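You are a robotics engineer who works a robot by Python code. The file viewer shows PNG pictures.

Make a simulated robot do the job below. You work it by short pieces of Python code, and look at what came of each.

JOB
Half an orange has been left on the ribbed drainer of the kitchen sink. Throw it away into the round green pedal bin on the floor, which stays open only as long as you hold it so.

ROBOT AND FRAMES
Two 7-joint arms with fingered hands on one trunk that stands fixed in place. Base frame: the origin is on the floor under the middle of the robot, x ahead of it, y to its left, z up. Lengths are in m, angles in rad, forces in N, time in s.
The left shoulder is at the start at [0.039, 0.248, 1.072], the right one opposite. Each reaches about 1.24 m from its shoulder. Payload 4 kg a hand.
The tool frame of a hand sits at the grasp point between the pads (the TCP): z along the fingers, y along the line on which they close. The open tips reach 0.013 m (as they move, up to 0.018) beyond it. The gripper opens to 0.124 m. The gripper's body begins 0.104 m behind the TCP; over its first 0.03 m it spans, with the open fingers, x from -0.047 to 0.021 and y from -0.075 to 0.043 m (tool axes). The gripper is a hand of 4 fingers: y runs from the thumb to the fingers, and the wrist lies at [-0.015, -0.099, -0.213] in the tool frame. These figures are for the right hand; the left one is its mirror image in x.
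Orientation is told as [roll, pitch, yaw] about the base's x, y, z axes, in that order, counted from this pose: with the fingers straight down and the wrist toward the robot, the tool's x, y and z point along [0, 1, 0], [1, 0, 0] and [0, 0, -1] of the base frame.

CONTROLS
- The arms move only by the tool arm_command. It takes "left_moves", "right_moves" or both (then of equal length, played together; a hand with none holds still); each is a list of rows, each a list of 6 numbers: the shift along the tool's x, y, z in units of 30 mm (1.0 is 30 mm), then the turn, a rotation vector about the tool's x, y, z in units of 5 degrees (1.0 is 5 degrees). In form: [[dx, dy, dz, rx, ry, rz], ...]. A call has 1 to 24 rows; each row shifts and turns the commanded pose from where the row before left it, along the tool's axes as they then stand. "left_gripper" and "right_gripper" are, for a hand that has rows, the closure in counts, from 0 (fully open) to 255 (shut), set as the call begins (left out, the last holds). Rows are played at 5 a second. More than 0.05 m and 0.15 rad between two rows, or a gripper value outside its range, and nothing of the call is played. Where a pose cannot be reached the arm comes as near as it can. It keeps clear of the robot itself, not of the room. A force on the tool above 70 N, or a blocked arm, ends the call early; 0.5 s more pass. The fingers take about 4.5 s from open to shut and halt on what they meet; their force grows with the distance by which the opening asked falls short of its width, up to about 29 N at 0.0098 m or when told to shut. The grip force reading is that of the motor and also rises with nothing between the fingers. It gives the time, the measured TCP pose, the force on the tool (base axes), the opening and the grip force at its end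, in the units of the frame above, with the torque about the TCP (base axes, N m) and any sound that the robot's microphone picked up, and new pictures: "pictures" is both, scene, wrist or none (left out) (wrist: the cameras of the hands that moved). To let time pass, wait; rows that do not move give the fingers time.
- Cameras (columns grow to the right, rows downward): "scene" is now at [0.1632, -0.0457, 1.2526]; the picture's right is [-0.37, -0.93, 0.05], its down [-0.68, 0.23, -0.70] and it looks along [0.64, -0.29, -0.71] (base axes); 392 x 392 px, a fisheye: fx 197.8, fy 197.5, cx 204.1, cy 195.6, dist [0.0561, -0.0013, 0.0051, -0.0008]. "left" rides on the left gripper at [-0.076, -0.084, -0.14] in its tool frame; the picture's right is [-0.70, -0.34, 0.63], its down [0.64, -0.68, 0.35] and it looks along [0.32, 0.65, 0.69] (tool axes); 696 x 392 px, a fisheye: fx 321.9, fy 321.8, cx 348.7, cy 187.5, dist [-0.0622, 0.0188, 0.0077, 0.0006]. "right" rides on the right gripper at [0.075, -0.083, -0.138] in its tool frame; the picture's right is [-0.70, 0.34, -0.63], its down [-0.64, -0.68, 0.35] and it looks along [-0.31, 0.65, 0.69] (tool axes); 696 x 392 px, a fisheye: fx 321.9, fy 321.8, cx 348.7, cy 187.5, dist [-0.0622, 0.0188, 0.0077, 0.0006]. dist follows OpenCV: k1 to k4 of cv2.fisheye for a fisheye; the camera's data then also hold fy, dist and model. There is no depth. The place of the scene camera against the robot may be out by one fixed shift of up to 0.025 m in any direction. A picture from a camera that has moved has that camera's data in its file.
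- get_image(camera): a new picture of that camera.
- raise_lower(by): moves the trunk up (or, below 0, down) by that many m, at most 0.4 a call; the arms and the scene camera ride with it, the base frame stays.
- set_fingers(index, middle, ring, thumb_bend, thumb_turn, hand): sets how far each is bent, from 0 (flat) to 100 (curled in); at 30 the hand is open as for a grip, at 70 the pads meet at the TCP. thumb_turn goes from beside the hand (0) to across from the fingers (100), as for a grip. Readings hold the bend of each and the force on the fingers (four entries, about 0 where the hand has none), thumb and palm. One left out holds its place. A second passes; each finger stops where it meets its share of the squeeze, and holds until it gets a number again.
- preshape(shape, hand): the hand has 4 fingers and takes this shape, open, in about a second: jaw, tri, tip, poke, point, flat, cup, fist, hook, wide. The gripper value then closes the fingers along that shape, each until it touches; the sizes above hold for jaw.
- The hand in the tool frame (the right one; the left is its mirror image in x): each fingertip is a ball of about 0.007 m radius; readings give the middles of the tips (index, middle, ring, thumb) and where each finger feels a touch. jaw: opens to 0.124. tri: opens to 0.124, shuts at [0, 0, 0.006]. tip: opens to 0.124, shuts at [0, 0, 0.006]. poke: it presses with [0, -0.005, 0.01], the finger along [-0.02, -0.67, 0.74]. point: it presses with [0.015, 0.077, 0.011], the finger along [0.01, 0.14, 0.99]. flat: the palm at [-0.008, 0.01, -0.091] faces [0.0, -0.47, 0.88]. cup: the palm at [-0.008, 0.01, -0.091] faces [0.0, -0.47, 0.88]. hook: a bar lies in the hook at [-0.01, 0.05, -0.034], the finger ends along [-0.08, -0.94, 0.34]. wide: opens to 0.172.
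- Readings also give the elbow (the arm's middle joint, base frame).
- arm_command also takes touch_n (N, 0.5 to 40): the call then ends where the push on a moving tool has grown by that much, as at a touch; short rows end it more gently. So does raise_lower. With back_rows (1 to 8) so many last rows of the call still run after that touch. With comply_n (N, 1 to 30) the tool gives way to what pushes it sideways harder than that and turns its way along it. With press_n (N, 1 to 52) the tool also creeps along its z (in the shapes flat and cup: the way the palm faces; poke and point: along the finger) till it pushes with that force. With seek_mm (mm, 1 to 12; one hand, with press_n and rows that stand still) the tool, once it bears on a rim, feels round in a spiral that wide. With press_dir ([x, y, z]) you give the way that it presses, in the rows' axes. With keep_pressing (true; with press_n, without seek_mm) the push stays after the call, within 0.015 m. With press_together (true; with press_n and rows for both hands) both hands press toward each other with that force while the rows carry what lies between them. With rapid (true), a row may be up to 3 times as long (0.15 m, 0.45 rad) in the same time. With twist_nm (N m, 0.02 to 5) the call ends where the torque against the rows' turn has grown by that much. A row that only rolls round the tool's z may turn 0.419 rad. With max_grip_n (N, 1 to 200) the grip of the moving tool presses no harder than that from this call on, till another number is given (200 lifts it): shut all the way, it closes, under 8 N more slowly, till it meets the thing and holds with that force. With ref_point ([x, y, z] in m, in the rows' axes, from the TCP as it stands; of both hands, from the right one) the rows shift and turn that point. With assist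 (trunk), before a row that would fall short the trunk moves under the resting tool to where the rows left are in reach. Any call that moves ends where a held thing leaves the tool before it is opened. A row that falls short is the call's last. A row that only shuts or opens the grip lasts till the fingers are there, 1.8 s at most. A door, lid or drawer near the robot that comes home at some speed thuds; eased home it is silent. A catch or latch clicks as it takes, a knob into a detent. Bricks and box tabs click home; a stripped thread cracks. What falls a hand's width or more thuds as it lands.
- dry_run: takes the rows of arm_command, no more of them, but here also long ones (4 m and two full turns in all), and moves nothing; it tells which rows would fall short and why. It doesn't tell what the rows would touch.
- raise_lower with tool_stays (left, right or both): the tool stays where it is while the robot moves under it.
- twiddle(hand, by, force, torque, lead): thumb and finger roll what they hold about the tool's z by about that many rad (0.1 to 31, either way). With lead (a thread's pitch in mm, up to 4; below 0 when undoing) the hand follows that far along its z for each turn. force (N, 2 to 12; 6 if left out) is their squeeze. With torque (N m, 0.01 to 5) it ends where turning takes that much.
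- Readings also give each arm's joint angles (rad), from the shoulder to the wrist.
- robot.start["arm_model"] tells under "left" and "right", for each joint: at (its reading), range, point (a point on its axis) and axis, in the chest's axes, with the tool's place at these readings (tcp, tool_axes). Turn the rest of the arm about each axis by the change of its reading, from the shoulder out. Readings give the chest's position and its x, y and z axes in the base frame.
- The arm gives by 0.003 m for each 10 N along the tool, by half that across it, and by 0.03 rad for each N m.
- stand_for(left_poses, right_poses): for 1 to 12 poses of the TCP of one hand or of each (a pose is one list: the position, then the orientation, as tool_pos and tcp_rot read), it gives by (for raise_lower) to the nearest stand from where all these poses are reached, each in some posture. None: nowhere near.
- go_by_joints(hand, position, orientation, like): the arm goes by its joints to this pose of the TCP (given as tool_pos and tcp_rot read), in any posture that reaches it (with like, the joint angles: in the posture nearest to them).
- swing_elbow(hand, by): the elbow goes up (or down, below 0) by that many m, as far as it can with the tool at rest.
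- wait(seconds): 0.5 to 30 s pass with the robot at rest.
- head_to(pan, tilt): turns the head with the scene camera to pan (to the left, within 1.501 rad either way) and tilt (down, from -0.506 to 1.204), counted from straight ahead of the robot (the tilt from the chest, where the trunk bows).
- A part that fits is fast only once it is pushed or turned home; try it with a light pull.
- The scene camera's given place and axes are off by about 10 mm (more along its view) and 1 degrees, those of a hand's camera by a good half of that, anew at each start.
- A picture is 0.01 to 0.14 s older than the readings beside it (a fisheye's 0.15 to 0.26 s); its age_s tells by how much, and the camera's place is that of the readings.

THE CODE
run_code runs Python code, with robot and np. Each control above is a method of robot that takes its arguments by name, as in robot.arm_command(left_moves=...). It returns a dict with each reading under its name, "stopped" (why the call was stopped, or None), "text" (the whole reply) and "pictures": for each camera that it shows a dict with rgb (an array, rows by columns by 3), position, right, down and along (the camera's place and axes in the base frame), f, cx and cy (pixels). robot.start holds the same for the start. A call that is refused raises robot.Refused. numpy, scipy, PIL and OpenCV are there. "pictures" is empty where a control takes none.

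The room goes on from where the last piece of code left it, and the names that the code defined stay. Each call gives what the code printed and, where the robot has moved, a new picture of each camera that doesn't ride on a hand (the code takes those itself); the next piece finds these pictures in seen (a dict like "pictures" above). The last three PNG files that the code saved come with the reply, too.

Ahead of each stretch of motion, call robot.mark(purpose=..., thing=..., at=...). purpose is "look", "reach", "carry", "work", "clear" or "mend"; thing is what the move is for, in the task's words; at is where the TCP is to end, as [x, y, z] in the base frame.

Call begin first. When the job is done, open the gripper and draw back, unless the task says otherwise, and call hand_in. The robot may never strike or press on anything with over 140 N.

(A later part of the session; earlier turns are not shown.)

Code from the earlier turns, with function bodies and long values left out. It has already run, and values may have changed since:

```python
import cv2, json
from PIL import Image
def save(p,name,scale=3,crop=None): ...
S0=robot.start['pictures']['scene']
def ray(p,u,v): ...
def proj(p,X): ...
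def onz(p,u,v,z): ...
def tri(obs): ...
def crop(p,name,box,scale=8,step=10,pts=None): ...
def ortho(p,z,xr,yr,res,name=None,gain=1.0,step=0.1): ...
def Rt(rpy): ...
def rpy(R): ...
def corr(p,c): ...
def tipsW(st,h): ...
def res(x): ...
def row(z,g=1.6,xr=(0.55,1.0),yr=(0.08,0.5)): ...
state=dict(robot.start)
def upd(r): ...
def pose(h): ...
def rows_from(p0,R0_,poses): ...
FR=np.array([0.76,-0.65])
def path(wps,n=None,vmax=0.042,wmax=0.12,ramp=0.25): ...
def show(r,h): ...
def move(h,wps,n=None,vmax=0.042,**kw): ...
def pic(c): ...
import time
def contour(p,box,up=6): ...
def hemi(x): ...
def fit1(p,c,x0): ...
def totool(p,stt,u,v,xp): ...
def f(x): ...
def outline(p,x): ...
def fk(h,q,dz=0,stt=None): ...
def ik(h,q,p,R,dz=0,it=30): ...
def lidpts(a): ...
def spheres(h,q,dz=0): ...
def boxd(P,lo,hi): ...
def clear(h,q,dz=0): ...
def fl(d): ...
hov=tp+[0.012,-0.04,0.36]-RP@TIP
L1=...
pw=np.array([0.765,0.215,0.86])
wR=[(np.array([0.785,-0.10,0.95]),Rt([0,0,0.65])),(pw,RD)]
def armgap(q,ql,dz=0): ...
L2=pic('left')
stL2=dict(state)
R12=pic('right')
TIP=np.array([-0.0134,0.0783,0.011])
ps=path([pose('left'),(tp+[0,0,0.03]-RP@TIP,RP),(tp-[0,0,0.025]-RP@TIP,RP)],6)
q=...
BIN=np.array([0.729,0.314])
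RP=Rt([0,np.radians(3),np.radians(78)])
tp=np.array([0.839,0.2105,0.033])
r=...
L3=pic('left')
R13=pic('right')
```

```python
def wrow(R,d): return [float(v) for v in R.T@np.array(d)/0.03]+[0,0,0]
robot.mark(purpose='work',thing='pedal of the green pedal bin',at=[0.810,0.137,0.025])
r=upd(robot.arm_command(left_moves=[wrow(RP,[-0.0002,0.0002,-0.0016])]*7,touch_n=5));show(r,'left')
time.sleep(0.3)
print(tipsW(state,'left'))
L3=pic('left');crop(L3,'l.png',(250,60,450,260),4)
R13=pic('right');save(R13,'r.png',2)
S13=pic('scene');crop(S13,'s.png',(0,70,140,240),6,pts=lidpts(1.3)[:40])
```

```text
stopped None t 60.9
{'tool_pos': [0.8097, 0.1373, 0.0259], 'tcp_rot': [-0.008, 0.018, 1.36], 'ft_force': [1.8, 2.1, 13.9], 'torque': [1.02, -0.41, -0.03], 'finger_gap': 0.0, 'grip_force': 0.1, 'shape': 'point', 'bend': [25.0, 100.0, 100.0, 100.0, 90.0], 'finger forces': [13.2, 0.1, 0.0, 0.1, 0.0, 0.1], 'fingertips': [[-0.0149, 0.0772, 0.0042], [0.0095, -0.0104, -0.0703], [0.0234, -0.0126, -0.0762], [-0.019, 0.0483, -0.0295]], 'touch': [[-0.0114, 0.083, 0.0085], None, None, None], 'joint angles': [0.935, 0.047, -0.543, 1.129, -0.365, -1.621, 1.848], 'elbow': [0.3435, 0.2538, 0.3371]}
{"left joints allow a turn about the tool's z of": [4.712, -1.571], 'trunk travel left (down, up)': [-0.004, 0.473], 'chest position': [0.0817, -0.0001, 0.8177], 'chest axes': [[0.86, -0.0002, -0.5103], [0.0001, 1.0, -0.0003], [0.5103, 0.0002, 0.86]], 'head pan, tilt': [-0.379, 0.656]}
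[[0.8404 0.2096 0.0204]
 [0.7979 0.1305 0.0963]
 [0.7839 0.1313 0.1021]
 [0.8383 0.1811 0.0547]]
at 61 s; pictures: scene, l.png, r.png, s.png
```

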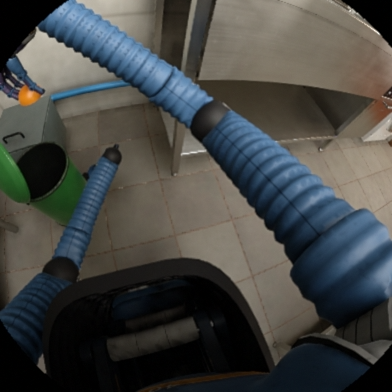

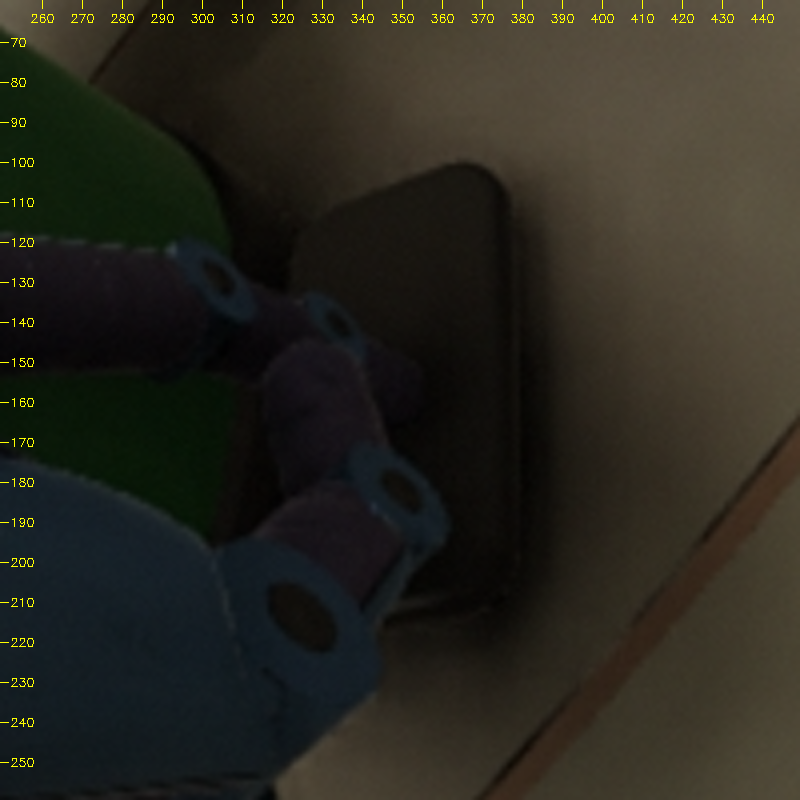

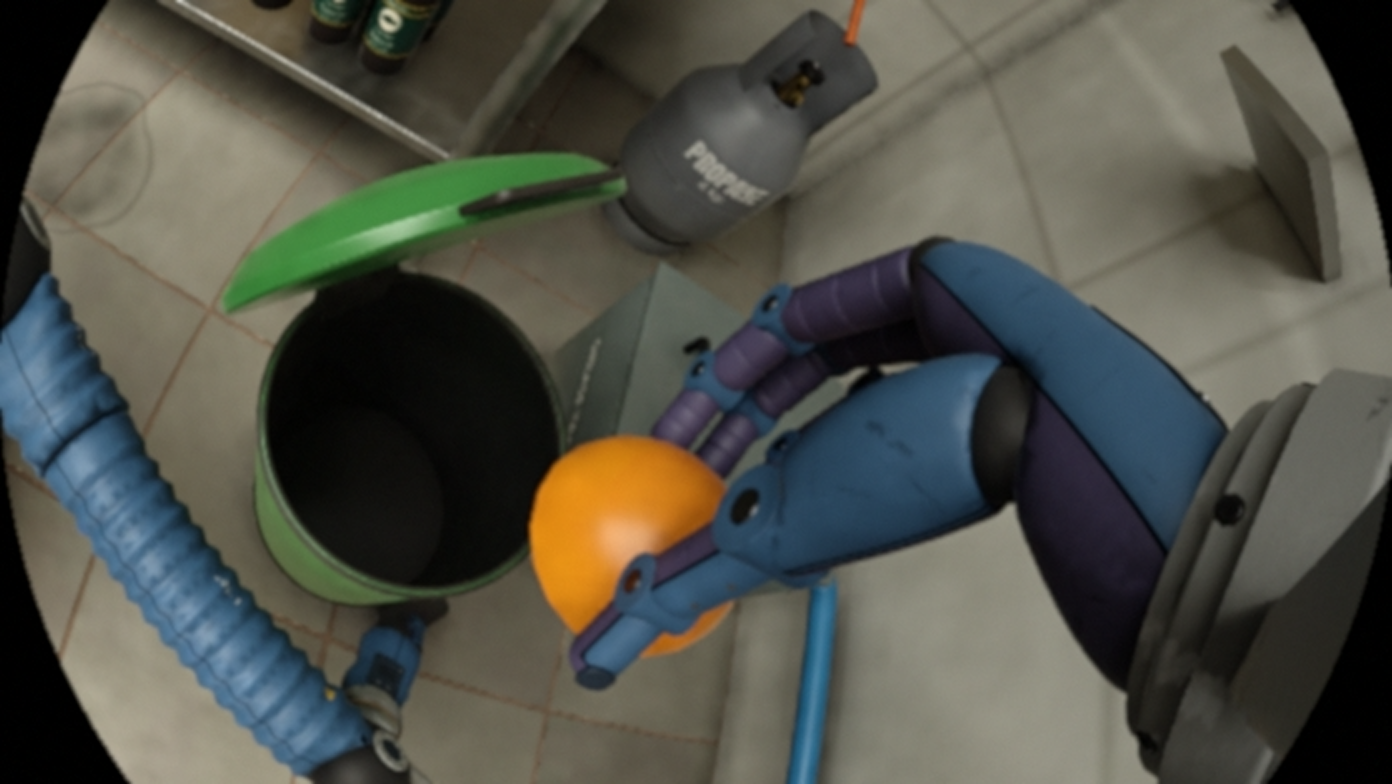

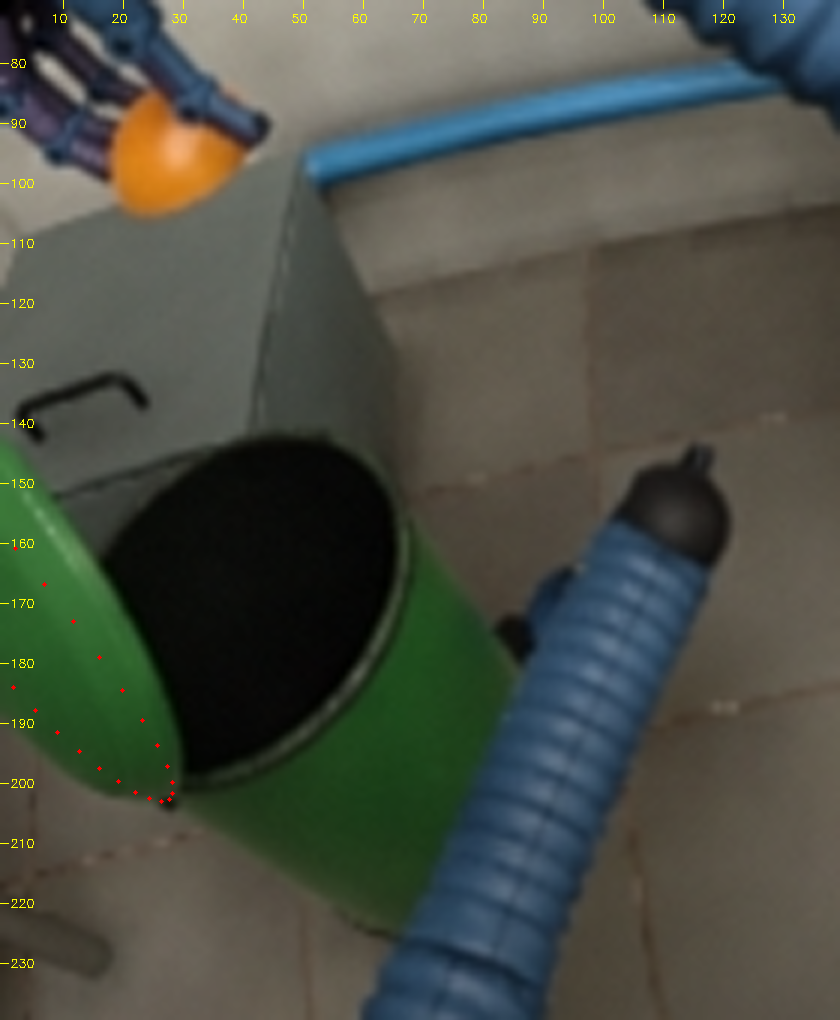

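```python
HG=np.r_[BIN-0.125*FR,0.35]
for a in(1.05,1.1,1.15,1.2,1.25): print(a,proj(R13,lidpts(a)[-3:]).ravel())
print('seen tab corners',(236,103),(311,87))
LID=np.concatenate([lidpts(a) for a in (1.08,1.2,1.3)])
crop(R13,'r.png',(90,50,350,320),4,pts=np.vstack([lidpts(1.17)[:40],lidpts(1.17)[-3:],lidpts(0)[:40]-[0,0,0.008]]))
RD2=Rt([0,0,np.radians(100)])
pd=np.r_[BIN+0.022*FR,0.325]+RD2@[0,0.015,0]
wD=[(np.r_[pd[:2]+0.04*FR,0.47],RD2),(pd,RD2)]
q=state['right_joint angles']
for p,R in path([pose('right')]+wD,8): q,er=ik('right',q,p,R);print(p,q,fk('right',q)[2][3],fl(clear('right',q)),armgap(q,state['left_joint angles']))
print(robot.dry_run(right_moves=rows_from(*pose('right'),path([pose('right')]+wD,14)))['text'])
```

```text
1.05 [261.9765 151.6425 296.154  139.7661 325.1142 130.2091]
1.1 [258.5131 133.7875 293.3664 123.3741 322.8324 115.1903]
1.15 [254.6923 115.8023 290.0951 106.925  320.0009 100.1577]
1.2 [250.5723  97.9901 286.3804  90.6607 316.648   85.3038]
1.25 [246.2133  80.6451 282.2711  74.8152 312.8131  70.8148]
seen tab corners (236, 103) (311, 87)
[0.764  0.2226 0.6167] [ 1.5983  0.0452 -0.8642  1.6172  1.0738 -1.5435 -0.1222] [ 0.5796 -0.2424  0.5719] {'binarm': 0.363, 'binhand': 0.257, 'lid': 0.087, 'sink': 0.067} 0.345
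[0.7692 0.2417 0.5803] [ 1.5763  0.0226 -0.8908  1.5502  1.1037 -1.5007 -0.2501] [ 0.5738 -0.2301  0.561 ] {'binarm': 0.326, 'binhand': 0.22, 'lid': 0.058, 'sink': 0.075} 0.32
[0.774  0.2653 0.5313] [ 1.5512 -0.0102 -0.9252  1.454   1.1483 -1.4561 -0.4269] [ 0.5664 -0.2122  0.5491] {'binarm': 0.276, 'binhand': 0.171, 'lid': 0.037, 'sink': 0.085} 0.29
[0.7743 0.2848 0.4814] [ 1.5269 -0.0426 -0.9586  1.3589  1.1943 -1.4271 -0.6063] [ 0.5584 -0.1947  0.538 ] {'binarm': 0.226, 'binhand': 0.121, 'lid': 0.028, 'sink': 0.098} 0.26
[0.7683 0.2986 0.4302] [ 1.4847 -0.0592 -0.9903  1.3111  1.1797 -1.3799 -0.6726] [ 0.5455 -0.1855  0.5192] {'binarm': 0.174, 'binhand': 0.07, 'lid': 0.032, 'sink': 0.112} 0.224
[0.757  0.3077 0.3779] [ 1.4338 -0.0653 -1.0213  1.2845  1.1492 -1.3246 -0.7025] [ 0.5296 -0.1818  0.497 ] {'binarm': 0.122, 'binhand': 0.018, 'lid': 0.04, 'sink': 0.128} 0.186
[0.7467 0.3129 0.3382] [ 1.3948 -0.0685 -1.0438  1.2642  1.1275 -1.2823 -0.7251] [ 0.5168 -0.1798  0.4805] {'binarm': 0.083, 'binhand': -0.022, 'lid': 0.049, 'sink': 0.14} 0.15
[0.7431 0.3145 0.325 ] [ 1.3819 -0.0696 -1.0512  1.2567  1.1206 -1.268  -0.733 ] [ 0.5124 -0.1791  0.4752] {'binarm': 0.069, 'binhand': -0.025, 'lid': 0.053, 'sink': 0.144} 0.138
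every row is in reach
right fingertips at the last pose, as now bent (base frame): [[0.733, 0.334, 0.32], [0.75, 0.338, 0.32], [0.768, 0.333, 0.325], [0.754, 0.262, 0.322]]
at 61 s; pictures: scene, r.png
```

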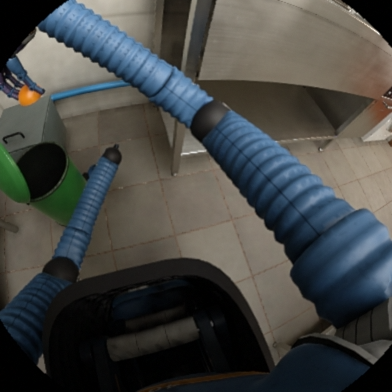

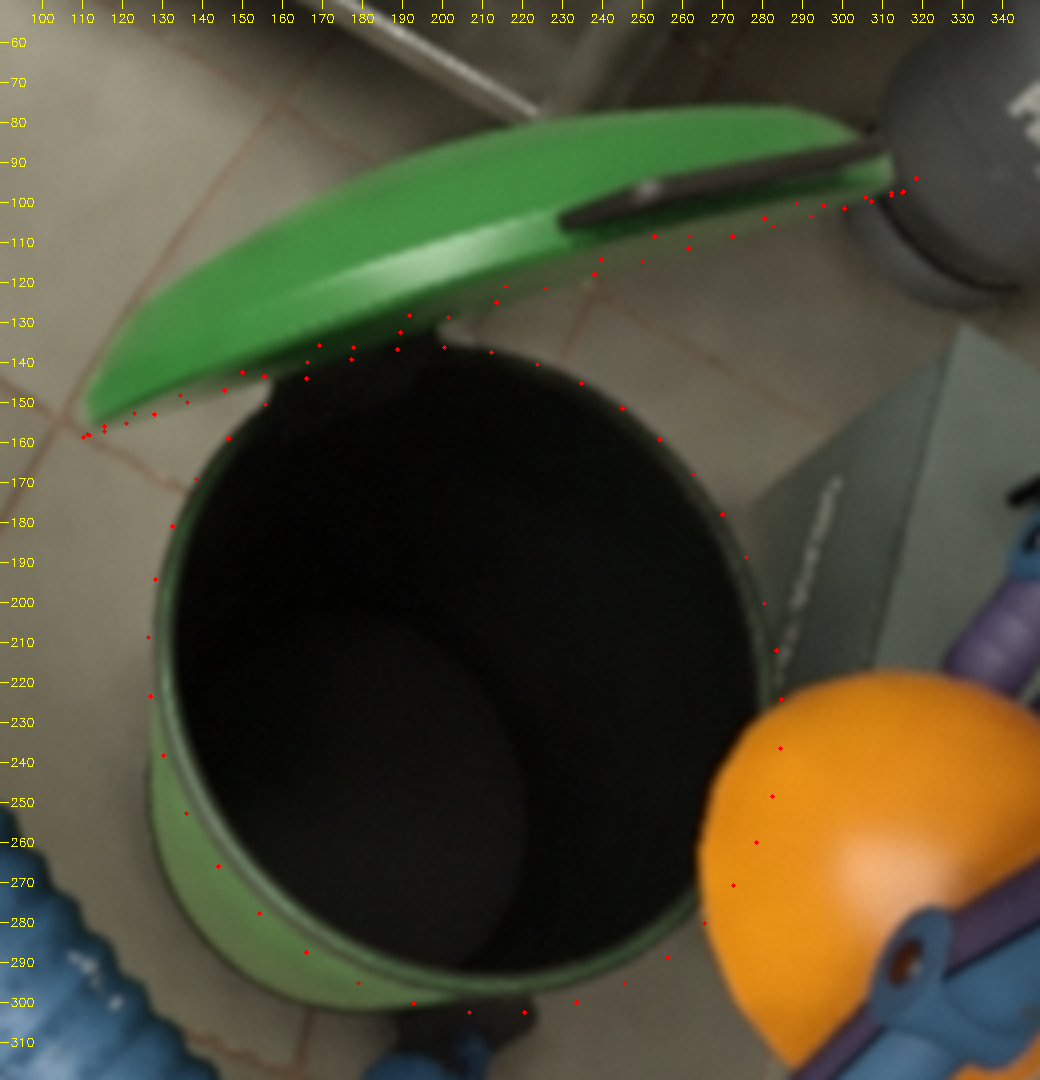

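```python
pd[2]=0.31
wD=[(np.r_[pd[:2]+0.045*FR,0.48],RD2),(np.r_[pd[:2]+0.01*FR,0.37],RD2),(pd,RD2)]
robot.mark(purpose='carry',thing='half an orange',at=[float(v) for v in pd])
r=move('right',wD,n=14);show(r,'left')
time.sleep(0.25)
R14=pic('right');save(R14,'r.png',2)
S14=pic('scene');crop(S14,'s.png',(0,70,140,240),6)
```

```text
stopped None t 64.1
{'tool_pos': [0.7433, 0.3128, 0.312], 'tcp_rot': [0.0, 0.003, 1.745], 'ft_force': [-0.1, 0.6, -0.9], 'torque': [0.02, -0.02, 0.03], 'finger_gap': 0.058, 'grip_force': 13.7, 'shape': 'jaw', 'bend': [60.0, 59.0, 64.0, 43.0, 99.0], 'finger forces': [6.8, 5.7, 1.1, 0.1, 13.6, 0.0], 'fingertips': [[0.0088, 0.022, 0.0054], [-0.0104, 0.0239, 0.0053], [-0.0253, 0.0153, 0.0001], [-0.001, -0.0519, 0.0038]], 'touch': [[0.0083, 0.0183, 0.0065], [-0.0082, 0.0194, 0.0071], [-0.0223, 0.0116, 0.0019], [0.0007, -0.0388, -0.0049]], 'joint angles': [1.482, -0.017, -1.223, 1.255, 1.26, -1.141, -0.684], 'elbow': [0.5414, -0.2051, 0.5128]}
{"right joints allow a turn about the tool's z of": [2.618, -1.745], 'trunk travel left (down, up)': [-0.004, 0.473], 'chest position': [0.0815, 0.0003, 0.818], 'chest axes': [[0.8603, -0.0004, -0.5098], [0.0, 1.0, -0.0008], [0.5098, 0.0007, 0.8603]], 'head pan, tilt': [-0.379, 0.656]}
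stopped None t 64.1
{'tool_pos': [0.8101, 0.1373, 0.0263], 'tcp_rot': [-0.007, 0.017, 1.358], 'ft_force': [1.5, 1.9, 14.1], 'torque': [1.09, -0.45, -0.06], 'finger_gap': 0.0, 'grip_force': 0.0, 'shape': 'point', 'bend': [25.0, 100.0, 100.0, 100.0, 90.0], 'finger forces': [13.8, 0.0, 0.0, 0.0, 0.0, 0.0], 'fingertips': [[-0.0134, 0.0755, 0.006], [0.0095, -0.0104, -0.0703], [0.0234, -0.0126, -0.0762], [-0.019, 0.0483, -0.0295]], 'touch': [[-0.011, 0.0831, 0.0098], None, None, None], 'joint angles': [0.935, 0.047, -0.545, 1.129, -0.367, -1.621, 1.848], 'elbow': [0.3466, 0.2552, 0.3355]}
{"right joints allow a turn about the tool's z of": [2.618, -1.745], 'trunk travel left (down, up)': [-0.004, 0.473], 'chest position': [0.0815, 0.0003, 0.818], 'chest axes': [[0.8603, -0.0004, -0.5098], [0.0, 1.0, -0.0008], [0.5098, 0.0007, 0.8603]], 'head pan, tilt': [-0.379, 0.656]}
at 64 s; pictures: scene, r.png, s.png
```

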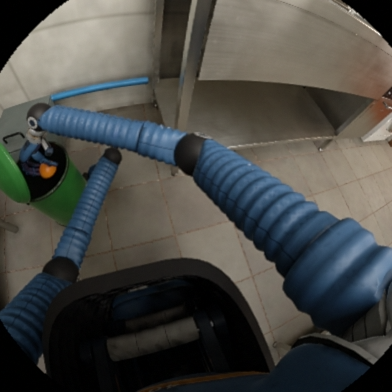

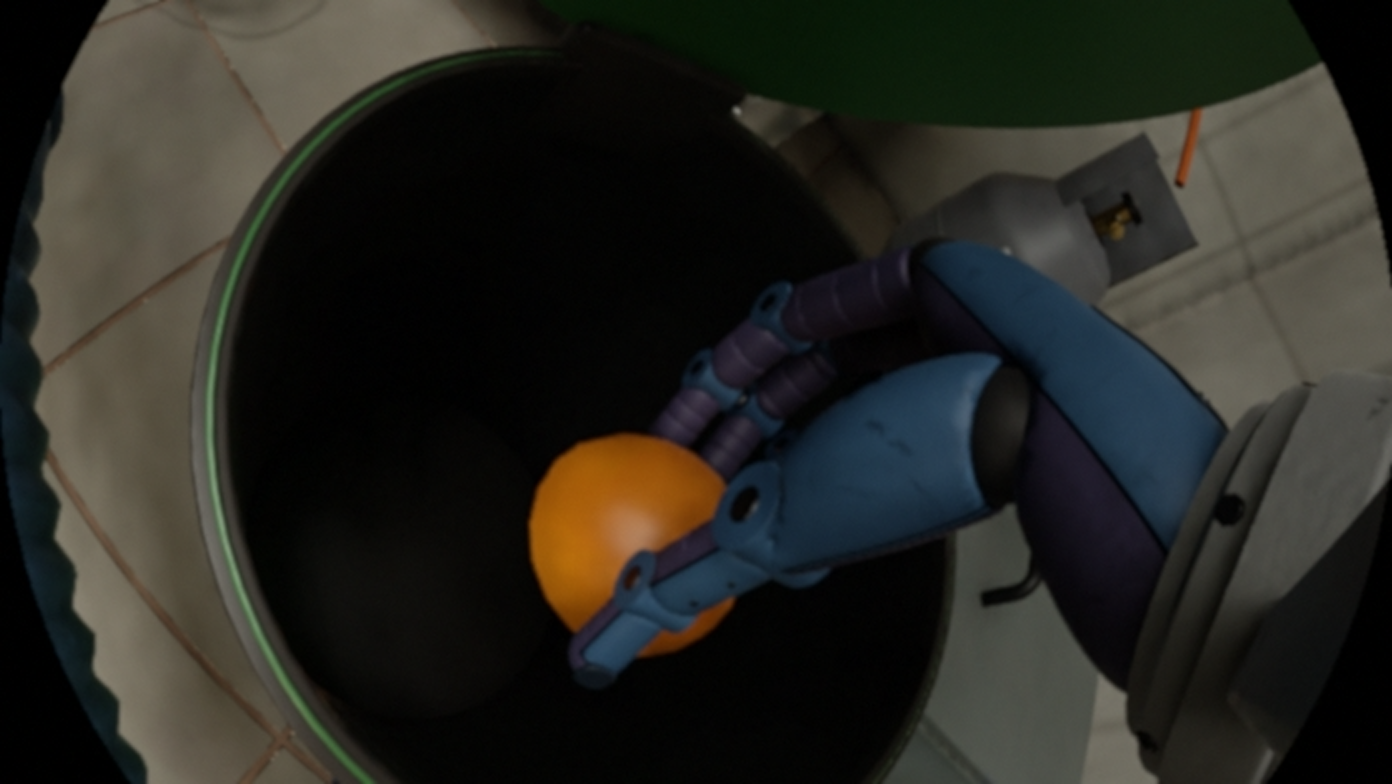

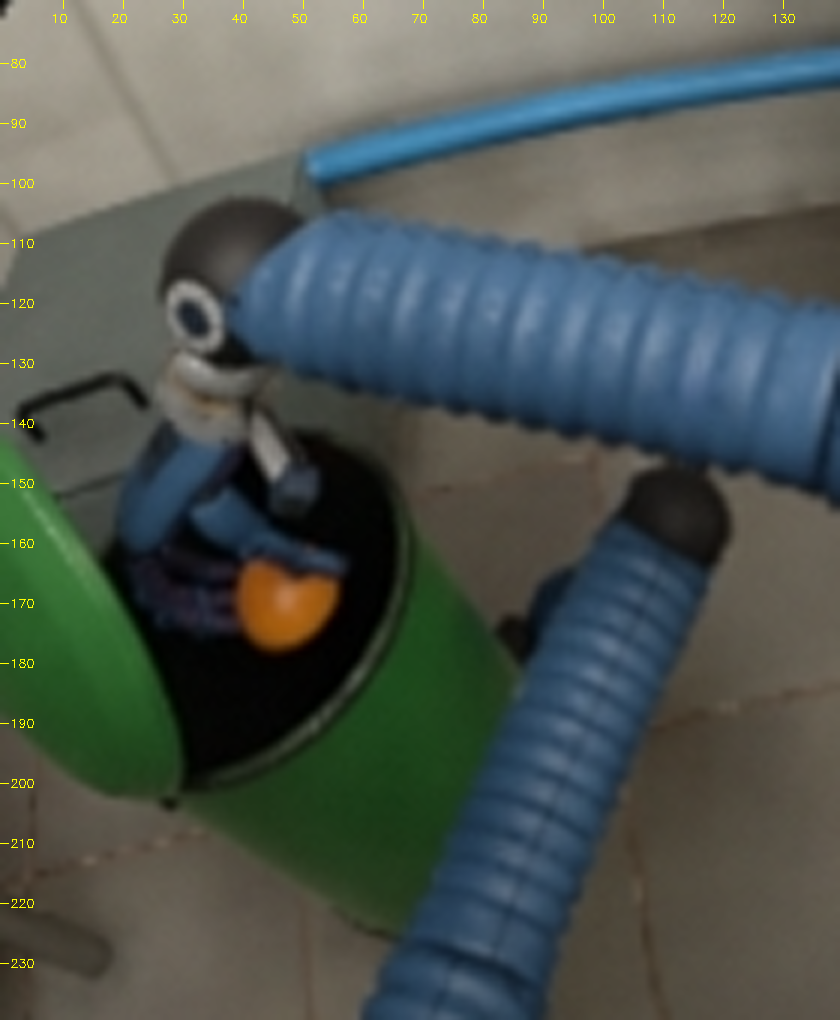

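```python
pe=np.array([0.71,0.10,0.68]);RE=Rt([0,0,np.radians(70)])
robot.mark(purpose='clear',thing='half an orange',at=[float(v) for v in pe])
r=upd(robot.arm_command(right_moves=[[0]*6],right_gripper=75));show(r,'right')
time.sleep(0.25)
R15=pic('right');save(R15,'a.png',1.5)
wU=[(np.r_[pd[:2]+0.015*FR,0.385],RD2),(np.r_[pd[:2]+0.05*FR+[0,-0.02],0.49],RD2),(pe,RE)]
q=state['right_joint angles'];ok=True
for p,R in path([pose('right')]+wU,8):
    q,er=ik('right',q,p,R);c=fl(clear('right',q));print(p,fk('right',q)[2][3],c);ok&=c['sink']>0.04 and c['lid']>0.02
if ok and max(r['right_finger forces'])<0.5:
    r=move('right',wU,n=15)
    time.sleep(0.25)
    R16=pic('right');save(R16,'r.png',1.5)
```

```text
stopped None t 66.5
{'tool_pos': [0.7434, 0.3128, 0.3124], 'tcp_rot': [0.0, 0.003, 1.745], 'ft_force': [-1.0, 0.2, 0.1], 'mean force': [-0.25, -0.04, -0.13], 'torque': [-0.03, -0.04, 0.01], 'finger_gap': 0.0896, 'grip_force': 0.1, 'shape': 'jaw', 'bend': [42.0, 42.0, 42.0, 39.0, 99.0], 'finger forces': [0.1, 0.0, 0.1, 0.0, 0.0, 0.1], 'fingertips': [[0.0083, 0.0505, 0.0046], [-0.0092, 0.0506, 0.0056], [-0.0258, 0.0514, 0.0002], [-0.0009, -0.0563, 0.0041]], 'joint angles': [1.482, -0.017, -1.223, 1.257, 1.26, -1.141, -0.684], 'elbow': [0.5414, -0.2051, 0.5128]}
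{"right joints allow a turn about the tool's z of": [2.618, -1.745], 'trunk travel left (down, up)': [-0.004, 0.473], 'chest position': [0.0815, 0.0003, 0.8179], 'chest axes': [[0.8602, -0.0004, -0.5099], [0.0, 1.0, -0.0008], [0.5099, 0.0007, 0.8602]], 'head pan, tilt': [-0.379, 0.656], 'heard': 'thud'}
[0.7457 0.3115 0.331 ] [ 0.5458 -0.2041  0.5169] {'binarm': 0.075, 'binhand': -0.025, 'lid': 0.052, 'sink': 0.109}
[0.7548 0.3045 0.3861] [ 0.5605 -0.2112  0.5396] {'binarm': 0.13, 'binhand': 0.026, 'lid': 0.036, 'sink': 0.094}
[0.7738 0.2805 0.4553] [ 0.5785 -0.2275  0.5711] {'binarm': 0.2, 'binhand': 0.095, 'lid': 0.036, 'sink': 0.07}
[0.7823 0.244  0.5183] [ 0.5898 -0.2601  0.5952] {'binarm': 0.264, 'binhand': 0.158, 'lid': 0.051, 'sink': 0.046}
[0.7701 0.2    0.5755] [ 0.5934 -0.3068  0.6126] {'binarm': 0.326, 'binhand': 0.216, 'lid': 0.081, 'sink': 0.03}
[0.7436 0.1512 0.6287] [ 0.5914 -0.3554  0.6303] {'binarm': 0.387, 'binhand': 0.27, 'lid': 0.126, 'sink': 0.027}
[0.7187 0.1129 0.6673] [ 0.5875 -0.3901  0.6455] {'binarm': 0.434, 'binhand': 0.313, 'lid': 0.173, 'sink': 0.035}
[0.71 0.1  0.68] [ 0.5858 -0.4011  0.6511] {'binarm': 0.451, 'binhand': 0.328, 'lid': 0.19, 'sink': 0.039}
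at 66 s; pictures: scene, a.png
```

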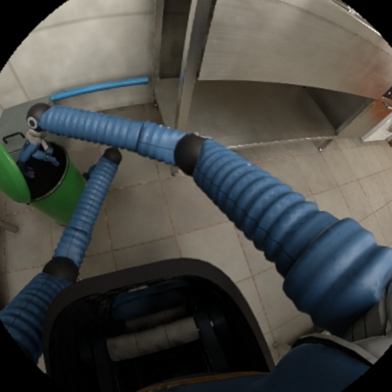

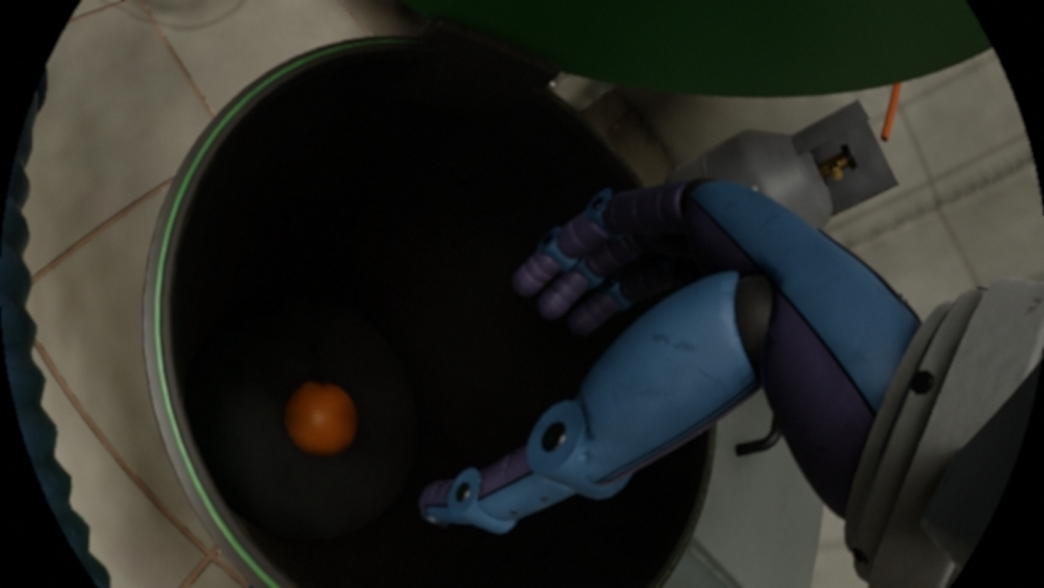

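```python
pe=np.array([0.68,0.17,0.69]);RE=Rt([0,0,np.radians(60)])
wU=[(np.r_[pd[:2]+0.012*FR,0.385],RD2),(np.array([0.757,0.262,0.51]),Rt([0,0,np.radians(88)])),(pe,RE)]
q=state['right_joint angles'];ok=True
for p,R in path([pose('right')]+wU,10):
    q,er=ik('right',q,p,R);c=fl(clear('right',q))
    F=p+np.array([[x_,y_,z_] for x_ in(-.025,.008) for y_,z_ in((0.069,0),(0.075,-0.03),(0.06,-0.055))])@R.T
    cf=np.linalg.norm(F[:,None]-LID,axis=2).min()-0.01
    print(p,fk('right',q)[2][3],c,round(cf,3));ok&=c['sink']>0.05 and c['lid']>0.02 and cf>0.012
print(ok)
if ok:
    robot.mark(purpose='clear',thing='green pedal bin',at=[float(v) for v in pe])
    r=move('right',wU,n=15)
    time.sleep(0.25)
    R16=pic('right');save(R16,'r.png',1.5)
```

```text
[0.7448 0.3124 0.3235] [ 0.5438 -0.2029  0.514 ] {'binarm': 0.068, 'binhand': -0.025, 'lid': 0.056, 'sink': 0.112} 0.061
[0.7488 0.3103 0.3565] [ 0.5526 -0.2062  0.5272] {'binarm': 0.101, 'binhand': -0.003, 'lid': 0.043, 'sink': 0.103} 0.064
[0.7552 0.3008 0.411 ] [ 0.5657 -0.218   0.5478] {'binarm': 0.155, 'binhand': 0.051, 'lid': 0.028, 'sink': 0.088} 0.058
[0.7591 0.2826 0.4638] [ 0.5765 -0.2385  0.5665] {'binarm': 0.208, 'binhand': 0.104, 'lid': 0.021, 'sink': 0.073} 0.037
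[0.7564 0.2599 0.5145] [ 0.5849 -0.2618  0.5843] {'binarm': 0.259, 'binhand': 0.155, 'lid': 0.025, 'sink': 0.059} 0.015
[0.7444 0.2364 0.5628] [ 0.5909 -0.286   0.6011] {'binarm': 0.308, 'binhand': 0.203, 'lid': 0.041, 'sink': 0.052} 0.011
[0.7251 0.2128 0.6092] [ 0.5956 -0.3072  0.6186] {'binarm': 0.356, 'binhand': 0.249, 'lid': 0.066, 'sink': 0.053} 0.028
[0.701  0.189  0.6543] [ 0.6002 -0.3244  0.6383] {'binarm': 0.405, 'binhand': 0.294, 'lid': 0.109, 'sink': 0.057} 0.064
[0.6853 0.1748 0.6811] [ 0.6031 -0.3324  0.6516] {'binarm': 0.434, 'binhand': 0.321, 'lid': 0.139, 'sink': 0.061} 0.094
[0.68 0.17 0.69] [ 0.6041 -0.3348  0.6562] {'binarm': 0.444, 'binhand': 0.33, 'lid': 0.149, 'sink': 0.063} 0.104
False
at 66 s; pictures: none, as the robot has not moved
```

```python
wU=[(np.r_[pd[:2]+0.012*FR,0.385],RD2),(np.array([0.761,0.252,0.51]),Rt([0,0,np.radians(88)])),(pe,RE)]
robot.mark(purpose='clear',thing='green pedal bin',at=[float(v) for v in pe])
r=move('right',wU,n=15)
time.sleep(0.2)
R16=pic('right');save(R16,'a.png',1.5)
if r['stopped'] is None:
    robot.mark(purpose='work',thing='pedal of the green pedal bin',at=[0.811,0.136,0.058])
    dz=[.0015,.0025,.003,.003,.0025,.002,.002]+[.0013]*10+[.002,.003]
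    r=upd(robot.arm_command(left_moves=[wrow(RP,[0.04*d,-0.04*d,d]) for d in dz],right_moves=[[0]*6]*len(dz),right_gripper=0));show(r,'both')
    R17=pic('right');save(R17,'r.png',1.5)
    print(fl(clear('right',state['right_joint angles'])))
```

```text
stopped None t 70.4
{'tool_pos': [0.6803, 0.1699, 0.688], 'tcp_rot': [0.0, -0.005, 1.048], 'ft_force': [-0.3, -0.3, -0.1], 'torque': [0.02, -0.02, -0.01], 'finger_gap': 0.0878, 'grip_force': 0.0, 'shape': 'jaw', 'bend': [42.0, 42.0, 42.0, 43.0, 99.0], 'finger forces': [0.1, 0.1, 0.1, 0.0, 0.0, 0.1], 'fingertips': [[0.0076, 0.0509, 0.0048], [-0.0092, 0.0506, 0.0056], [-0.0258, 0.0514, 0.0002], [0.0005, -0.0515, 0.0038]], 'joint angles': [1.77, 0.22, -0.998, 1.937, 1.096, -1.557, 0.436], 'elbow': [0.6023, -0.3338, 0.6542]}
{"right joints allow a turn about the tool's z of": [2.967, -3.316], 'trunk travel left (down, up)': [-0.004, 0.473], 'chest position': [0.0819, 0.0002, 0.8204], 'chest axes': [[0.8608, 0.0001, -0.509], [0.0, 1.0, 0.0001], [0.509, -0.0001, 0.8608]], 'head pan, tilt': [-0.379, 0.656]}
stopped None t 74.6
{'tool_pos': [0.8091, 0.1376, 0.0565], 'tcp_rot': [-0.001, 0.045, 1.365], 'ft_force': [-0.6, 0.1, 1.1], 'torque': [0.14, -0.07, 0.06], 'finger_gap': 0.1161, 'grip_force': 0.1, 'shape': 'point', 'bend': [25.0, 100.0, 100.0, 100.0, 90.0], 'finger forces': [1.7, 0.0, 0.0, 0.1, 0.0, 0.0], 'fingertips': [[-0.0151, 0.0761, 0.0036], [0.0095, -0.0104, -0.0703], [0.0234, -0.0126, -0.0762], [-0.019, 0.0483, -0.0295]], 'touch': [[-0.0165, 0.0784, 0.0103], None, None, None], 'joint angles': [0.932, 0.063, -0.536, 1.213, -0.333, -1.686, 1.813], 'elbow': [0.3443, 0.2592, 0.3334]}
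{'tool_pos': [0.6807, 0.1701, 0.6877], 'tcp_rot': [0.0, -0.005, 1.048], 'ft_force': [-0.2, 0.4, -0.6], 'torque': [0.01, 0.02, 0.01], 'finger_gap': 0.1236, 'grip_force': 0.0, 'shape': 'jaw', 'bend': [30.0, 30.0, 30.0, 30.0, 98.0], 'finger forces': [0.0, 0.1, 0.1, 0.0, 0.1, 0.0], 'fingertips': [[0.0079, 0.0686, 0.0055], [-0.0088, 0.0692, 0.0053], [-0.0254, 0.0687, 0.0012], [-0.0007, -0.0696, 0.0009]], 'joint angles': [1.773, 0.22, -0.997, 1.937, 1.096, -1.559, 0.438], 'elbow': [0.6049, -0.3297, 0.6567]}
{"left joints allow a turn about the tool's z of": [4.887, -1.745], "right joints allow a turn about the tool's z of": [2.967, -3.316], 'trunk travel left (down, up)': [-0.004, 0.473], 'chest position': [0.0817, -0.0003, 0.818], 'chest axes': [[0.8592, 0.0, -0.5117], [-0.0001, 1.0, -0.0001], [0.5117, 0.0002, 0.8592]], 'head pan, tilt': [-0.379, 0.656], 'heard': 'thud'}
{'binarm': 0.448, 'binhand': 0.335, 'lid': 0.152, 'sink': 0.064}
at 75 s; pictures: scene, a.png, r.png
```

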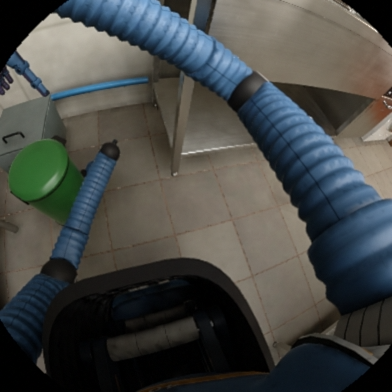

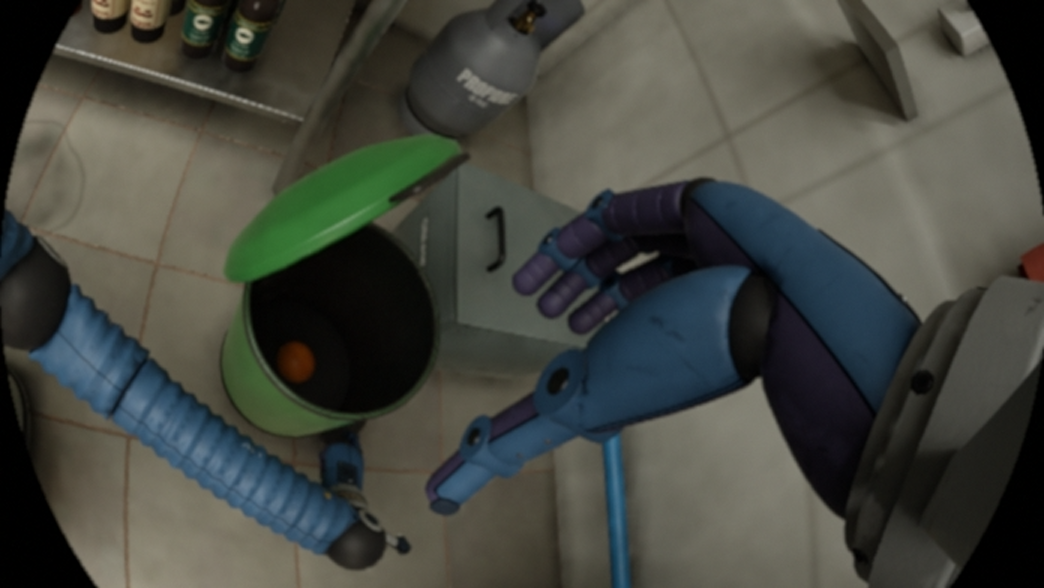

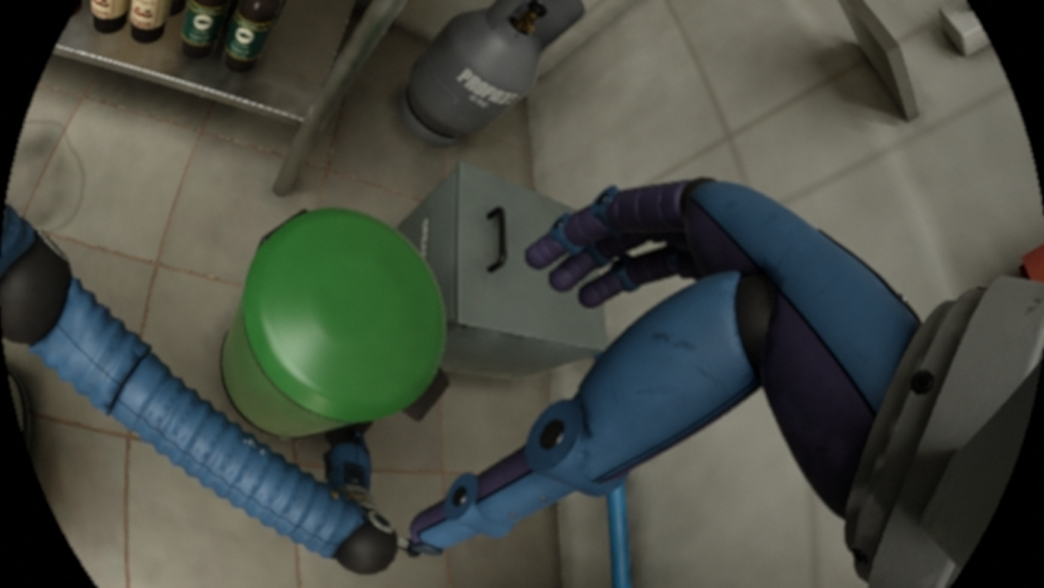

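```python
pl=np.array([0.81,0.06,0.16]);RL=Rt([0,0,np.radians(65)])
print(robot.dry_run(left_moves=rows_from(*pose('left'),[(pl,RL)]))['text'])
robot.mark(purpose='clear',thing='pedal of the green pedal bin',at=[0.81,0.06,0.39])
r=move('left',[(np.array([0.811,0.13,0.085]),RP),(pl,RL)],n=6)
print(fl(clear('left',state['left_joint angles'])))
if r['stopped'] is None:
    r=upd(robot.raise_lower(by=0.23))
    print(r['stopped'])
    r=upd(robot.preshape(shape='jaw',hand='left'));show(r,'both')
time.sleep(0.3)
R18=pic('right');save(R18,'r.png',1.5)
S18=pic('scene');Image.fromarray(cv2.resize(np.hstack([S0['rgb'],S18['rgb']]),None,fx=2,fy=2,interpolation=cv2.INTER_CUBIC)).save('s.png')
ortho(R18,0.355,(0.55,0.95),(0.1,0.5),0.001,'a.png',1.3,0.05);
```

```text
every row is in reach
left fingertips at the last pose, as now bent (base frame): [[0.856, 0.122, 0.155], [0.798, 0.054, 0.229], [0.783, 0.059, 0.235], [0.848, 0.095, 0.189]]
stopped None t 76.2
{'tool_pos': [0.808, 0.0591, 0.1593], 'tcp_rot': [-0.001, 0.012, 1.129], 'ft_force': [0.6, -0.1, -0.7], 'torque': [-0.01, 0.04, 0.02], 'finger_gap': 0.1161, 'grip_force': 0.1, 'shape': 'point', 'bend': [25.0, 100.0, 100.0, 100.0, 90.0], 'finger forces': [0.0, 0.0, 0.0, 0.0, 0.1, 0.0], 'fingertips': [[-0.014, 0.0761, 0.005], [0.0095, -0.0104, -0.0703], [0.0234, -0.0126, -0.0762], [-0.019, 0.0483, -0.0295]], 'joint angles': [0.963, 0.049, -0.639, 1.407, -0.351, -1.801, 1.63], 'elbow': [0.3559, 0.2539, 0.3427]}
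{"left joints allow a turn about the tool's z of": [5.061, -0.698], 'trunk travel left (down, up)': [-0.004, 0.473], 'chest position': [0.0818, -0.0005, 0.818], 'chest axes': [[0.8591, 0.0002, -0.5118], [-0.0001, 1.0, 0.0001], [0.5118, -0.0001, 0.8591]], 'head pan, tilt': [-0.379, 0.656]}
{'binarm': 0.091, 'binhand': 0.086, 'lid': 0.119, 'sink': 0.124}
None
stopped None t 80.5
{'tool_pos': [0.8105, 0.0593, 0.3887], 'tcp_rot': [0.005, 0.008, 1.13], 'ft_force': [-0.3, 0.3, -0.6], 'torque': [0.02, 0.0, 0.0], 'finger_gap': 0.1152, 'grip_force': 0.1, 'shape': 'jaw', 'bend': [30.0, 33.0, 37.0, 34.0, 98.0], 'finger forces': [0.0, 0.0, 0.1, 0.1, 0.0, 0.0], 'fingertips': [[-0.0083, 0.0689, 0.0044], [0.0093, 0.0654, 0.0052], [0.0251, 0.058, 0.0022], [-0.0002, -0.0633, 0.0037]], 'joint angles': [0.607, -0.188, -0.288, 1.101, -0.67, -1.531, 1.473], 'elbow': [0.3, 0.1389, 0.6325]}
{'tool_pos': [0.6823, 0.1697, 0.9164], 'tcp_rot': [-0.001, -0.005, 1.047], 'ft_force': [0.4, 0.1, -0.1], 'torque': [-0.01, -0.03, -0.02], 'finger_gap': 0.1236, 'grip_force': 0.0, 'shape': 'jaw', 'bend': [30.0, 30.0, 30.0, 30.0, 98.0], 'finger forces': [0.0, 0.0, 0.1, 0.1, 0.1, 0.1], 'fingertips': [[0.0079, 0.0686, 0.0055], [-0.0088, 0.0692, 0.0053], [-0.0254, 0.0687, 0.0012], [-0.0007, -0.0696, 0.0009]], 'joint angles': [1.325, 0.208, -0.983, 1.789, 1.052, -1.492, 0.279], 'elbow': [0.5242, -0.324, 0.8937]}
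{'trunk travel left (down, up)': [-0.234, 0.243], 'chest position': [0.0066, -0.0009, 1.0757], 'chest axes': [[0.9889, 0.0001, -0.1483], [0.0, 1.0, 0.0006], [0.1483, -0.0006, 0.9889]], 'head pan, tilt': [-0.379, 0.656]}
at 81 s; pictures: scene, r.png, s.png, a.png
```

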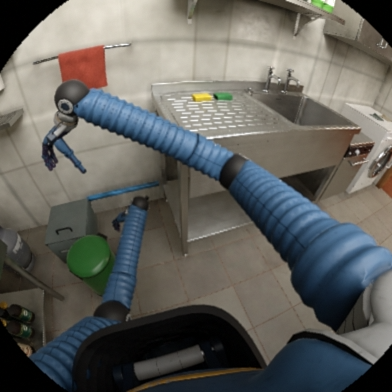

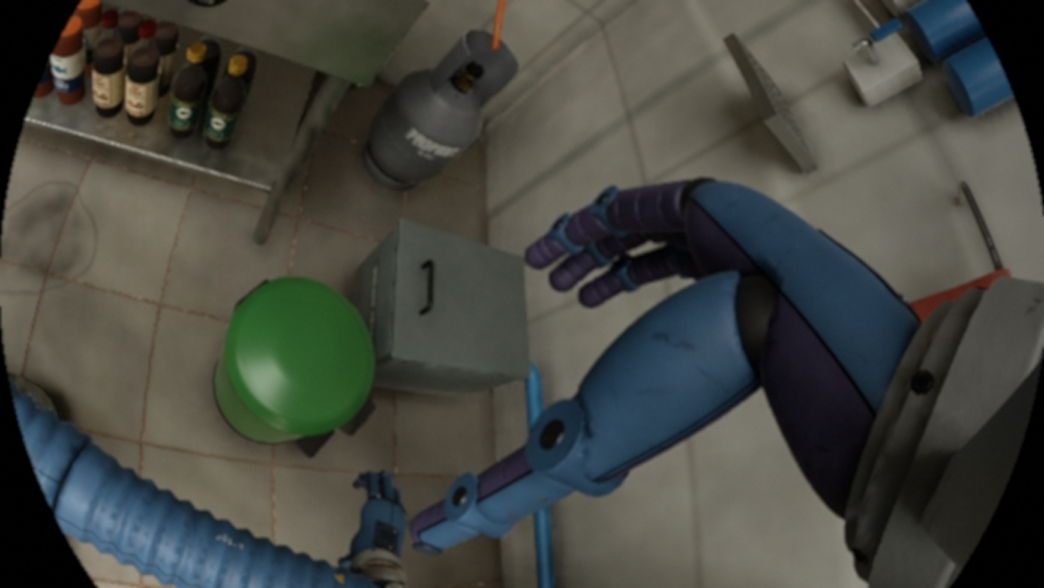

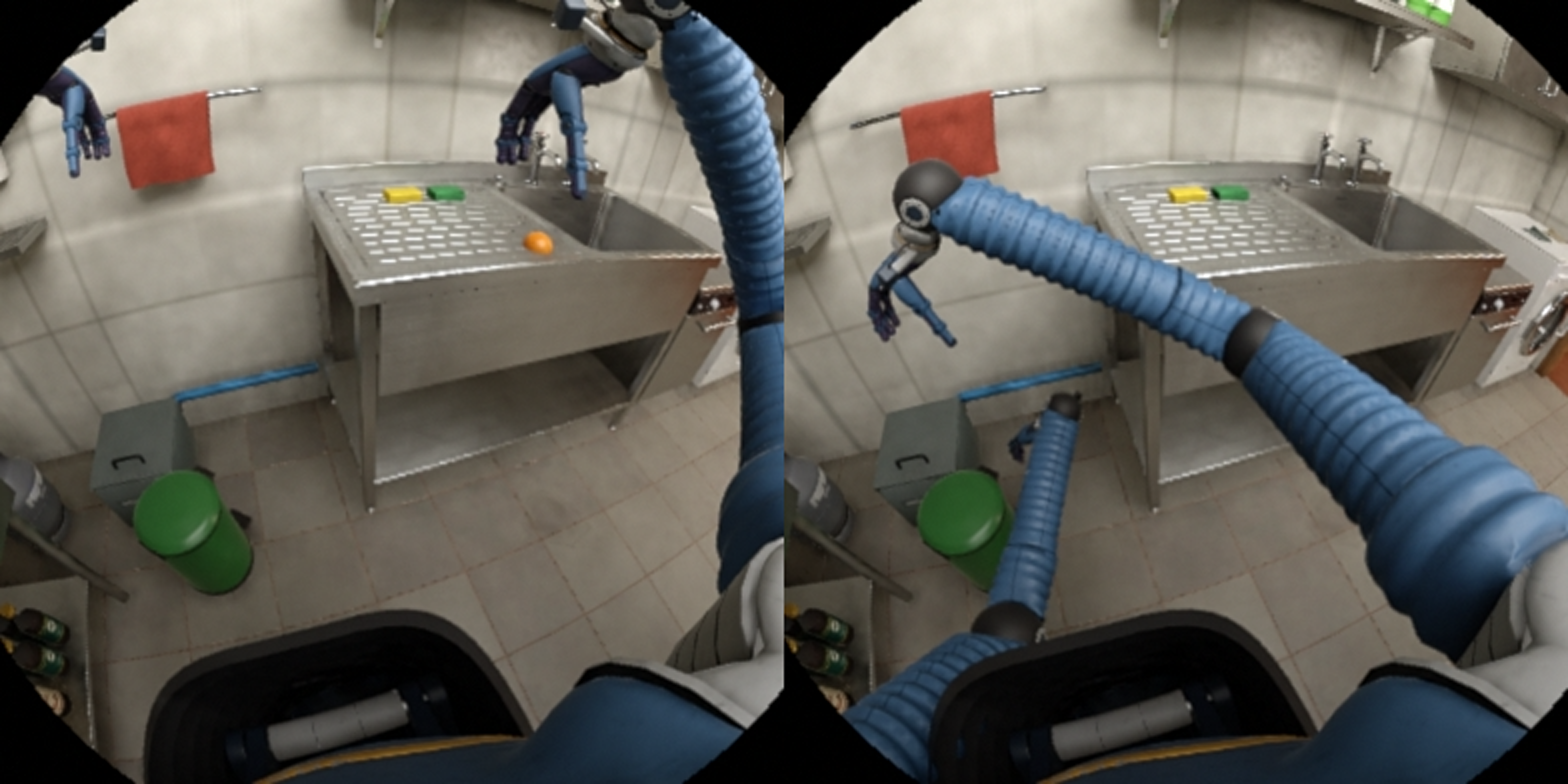

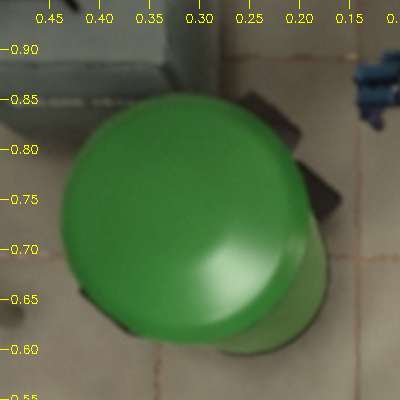

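Request:
hand_in()

```text
Handed in.
```

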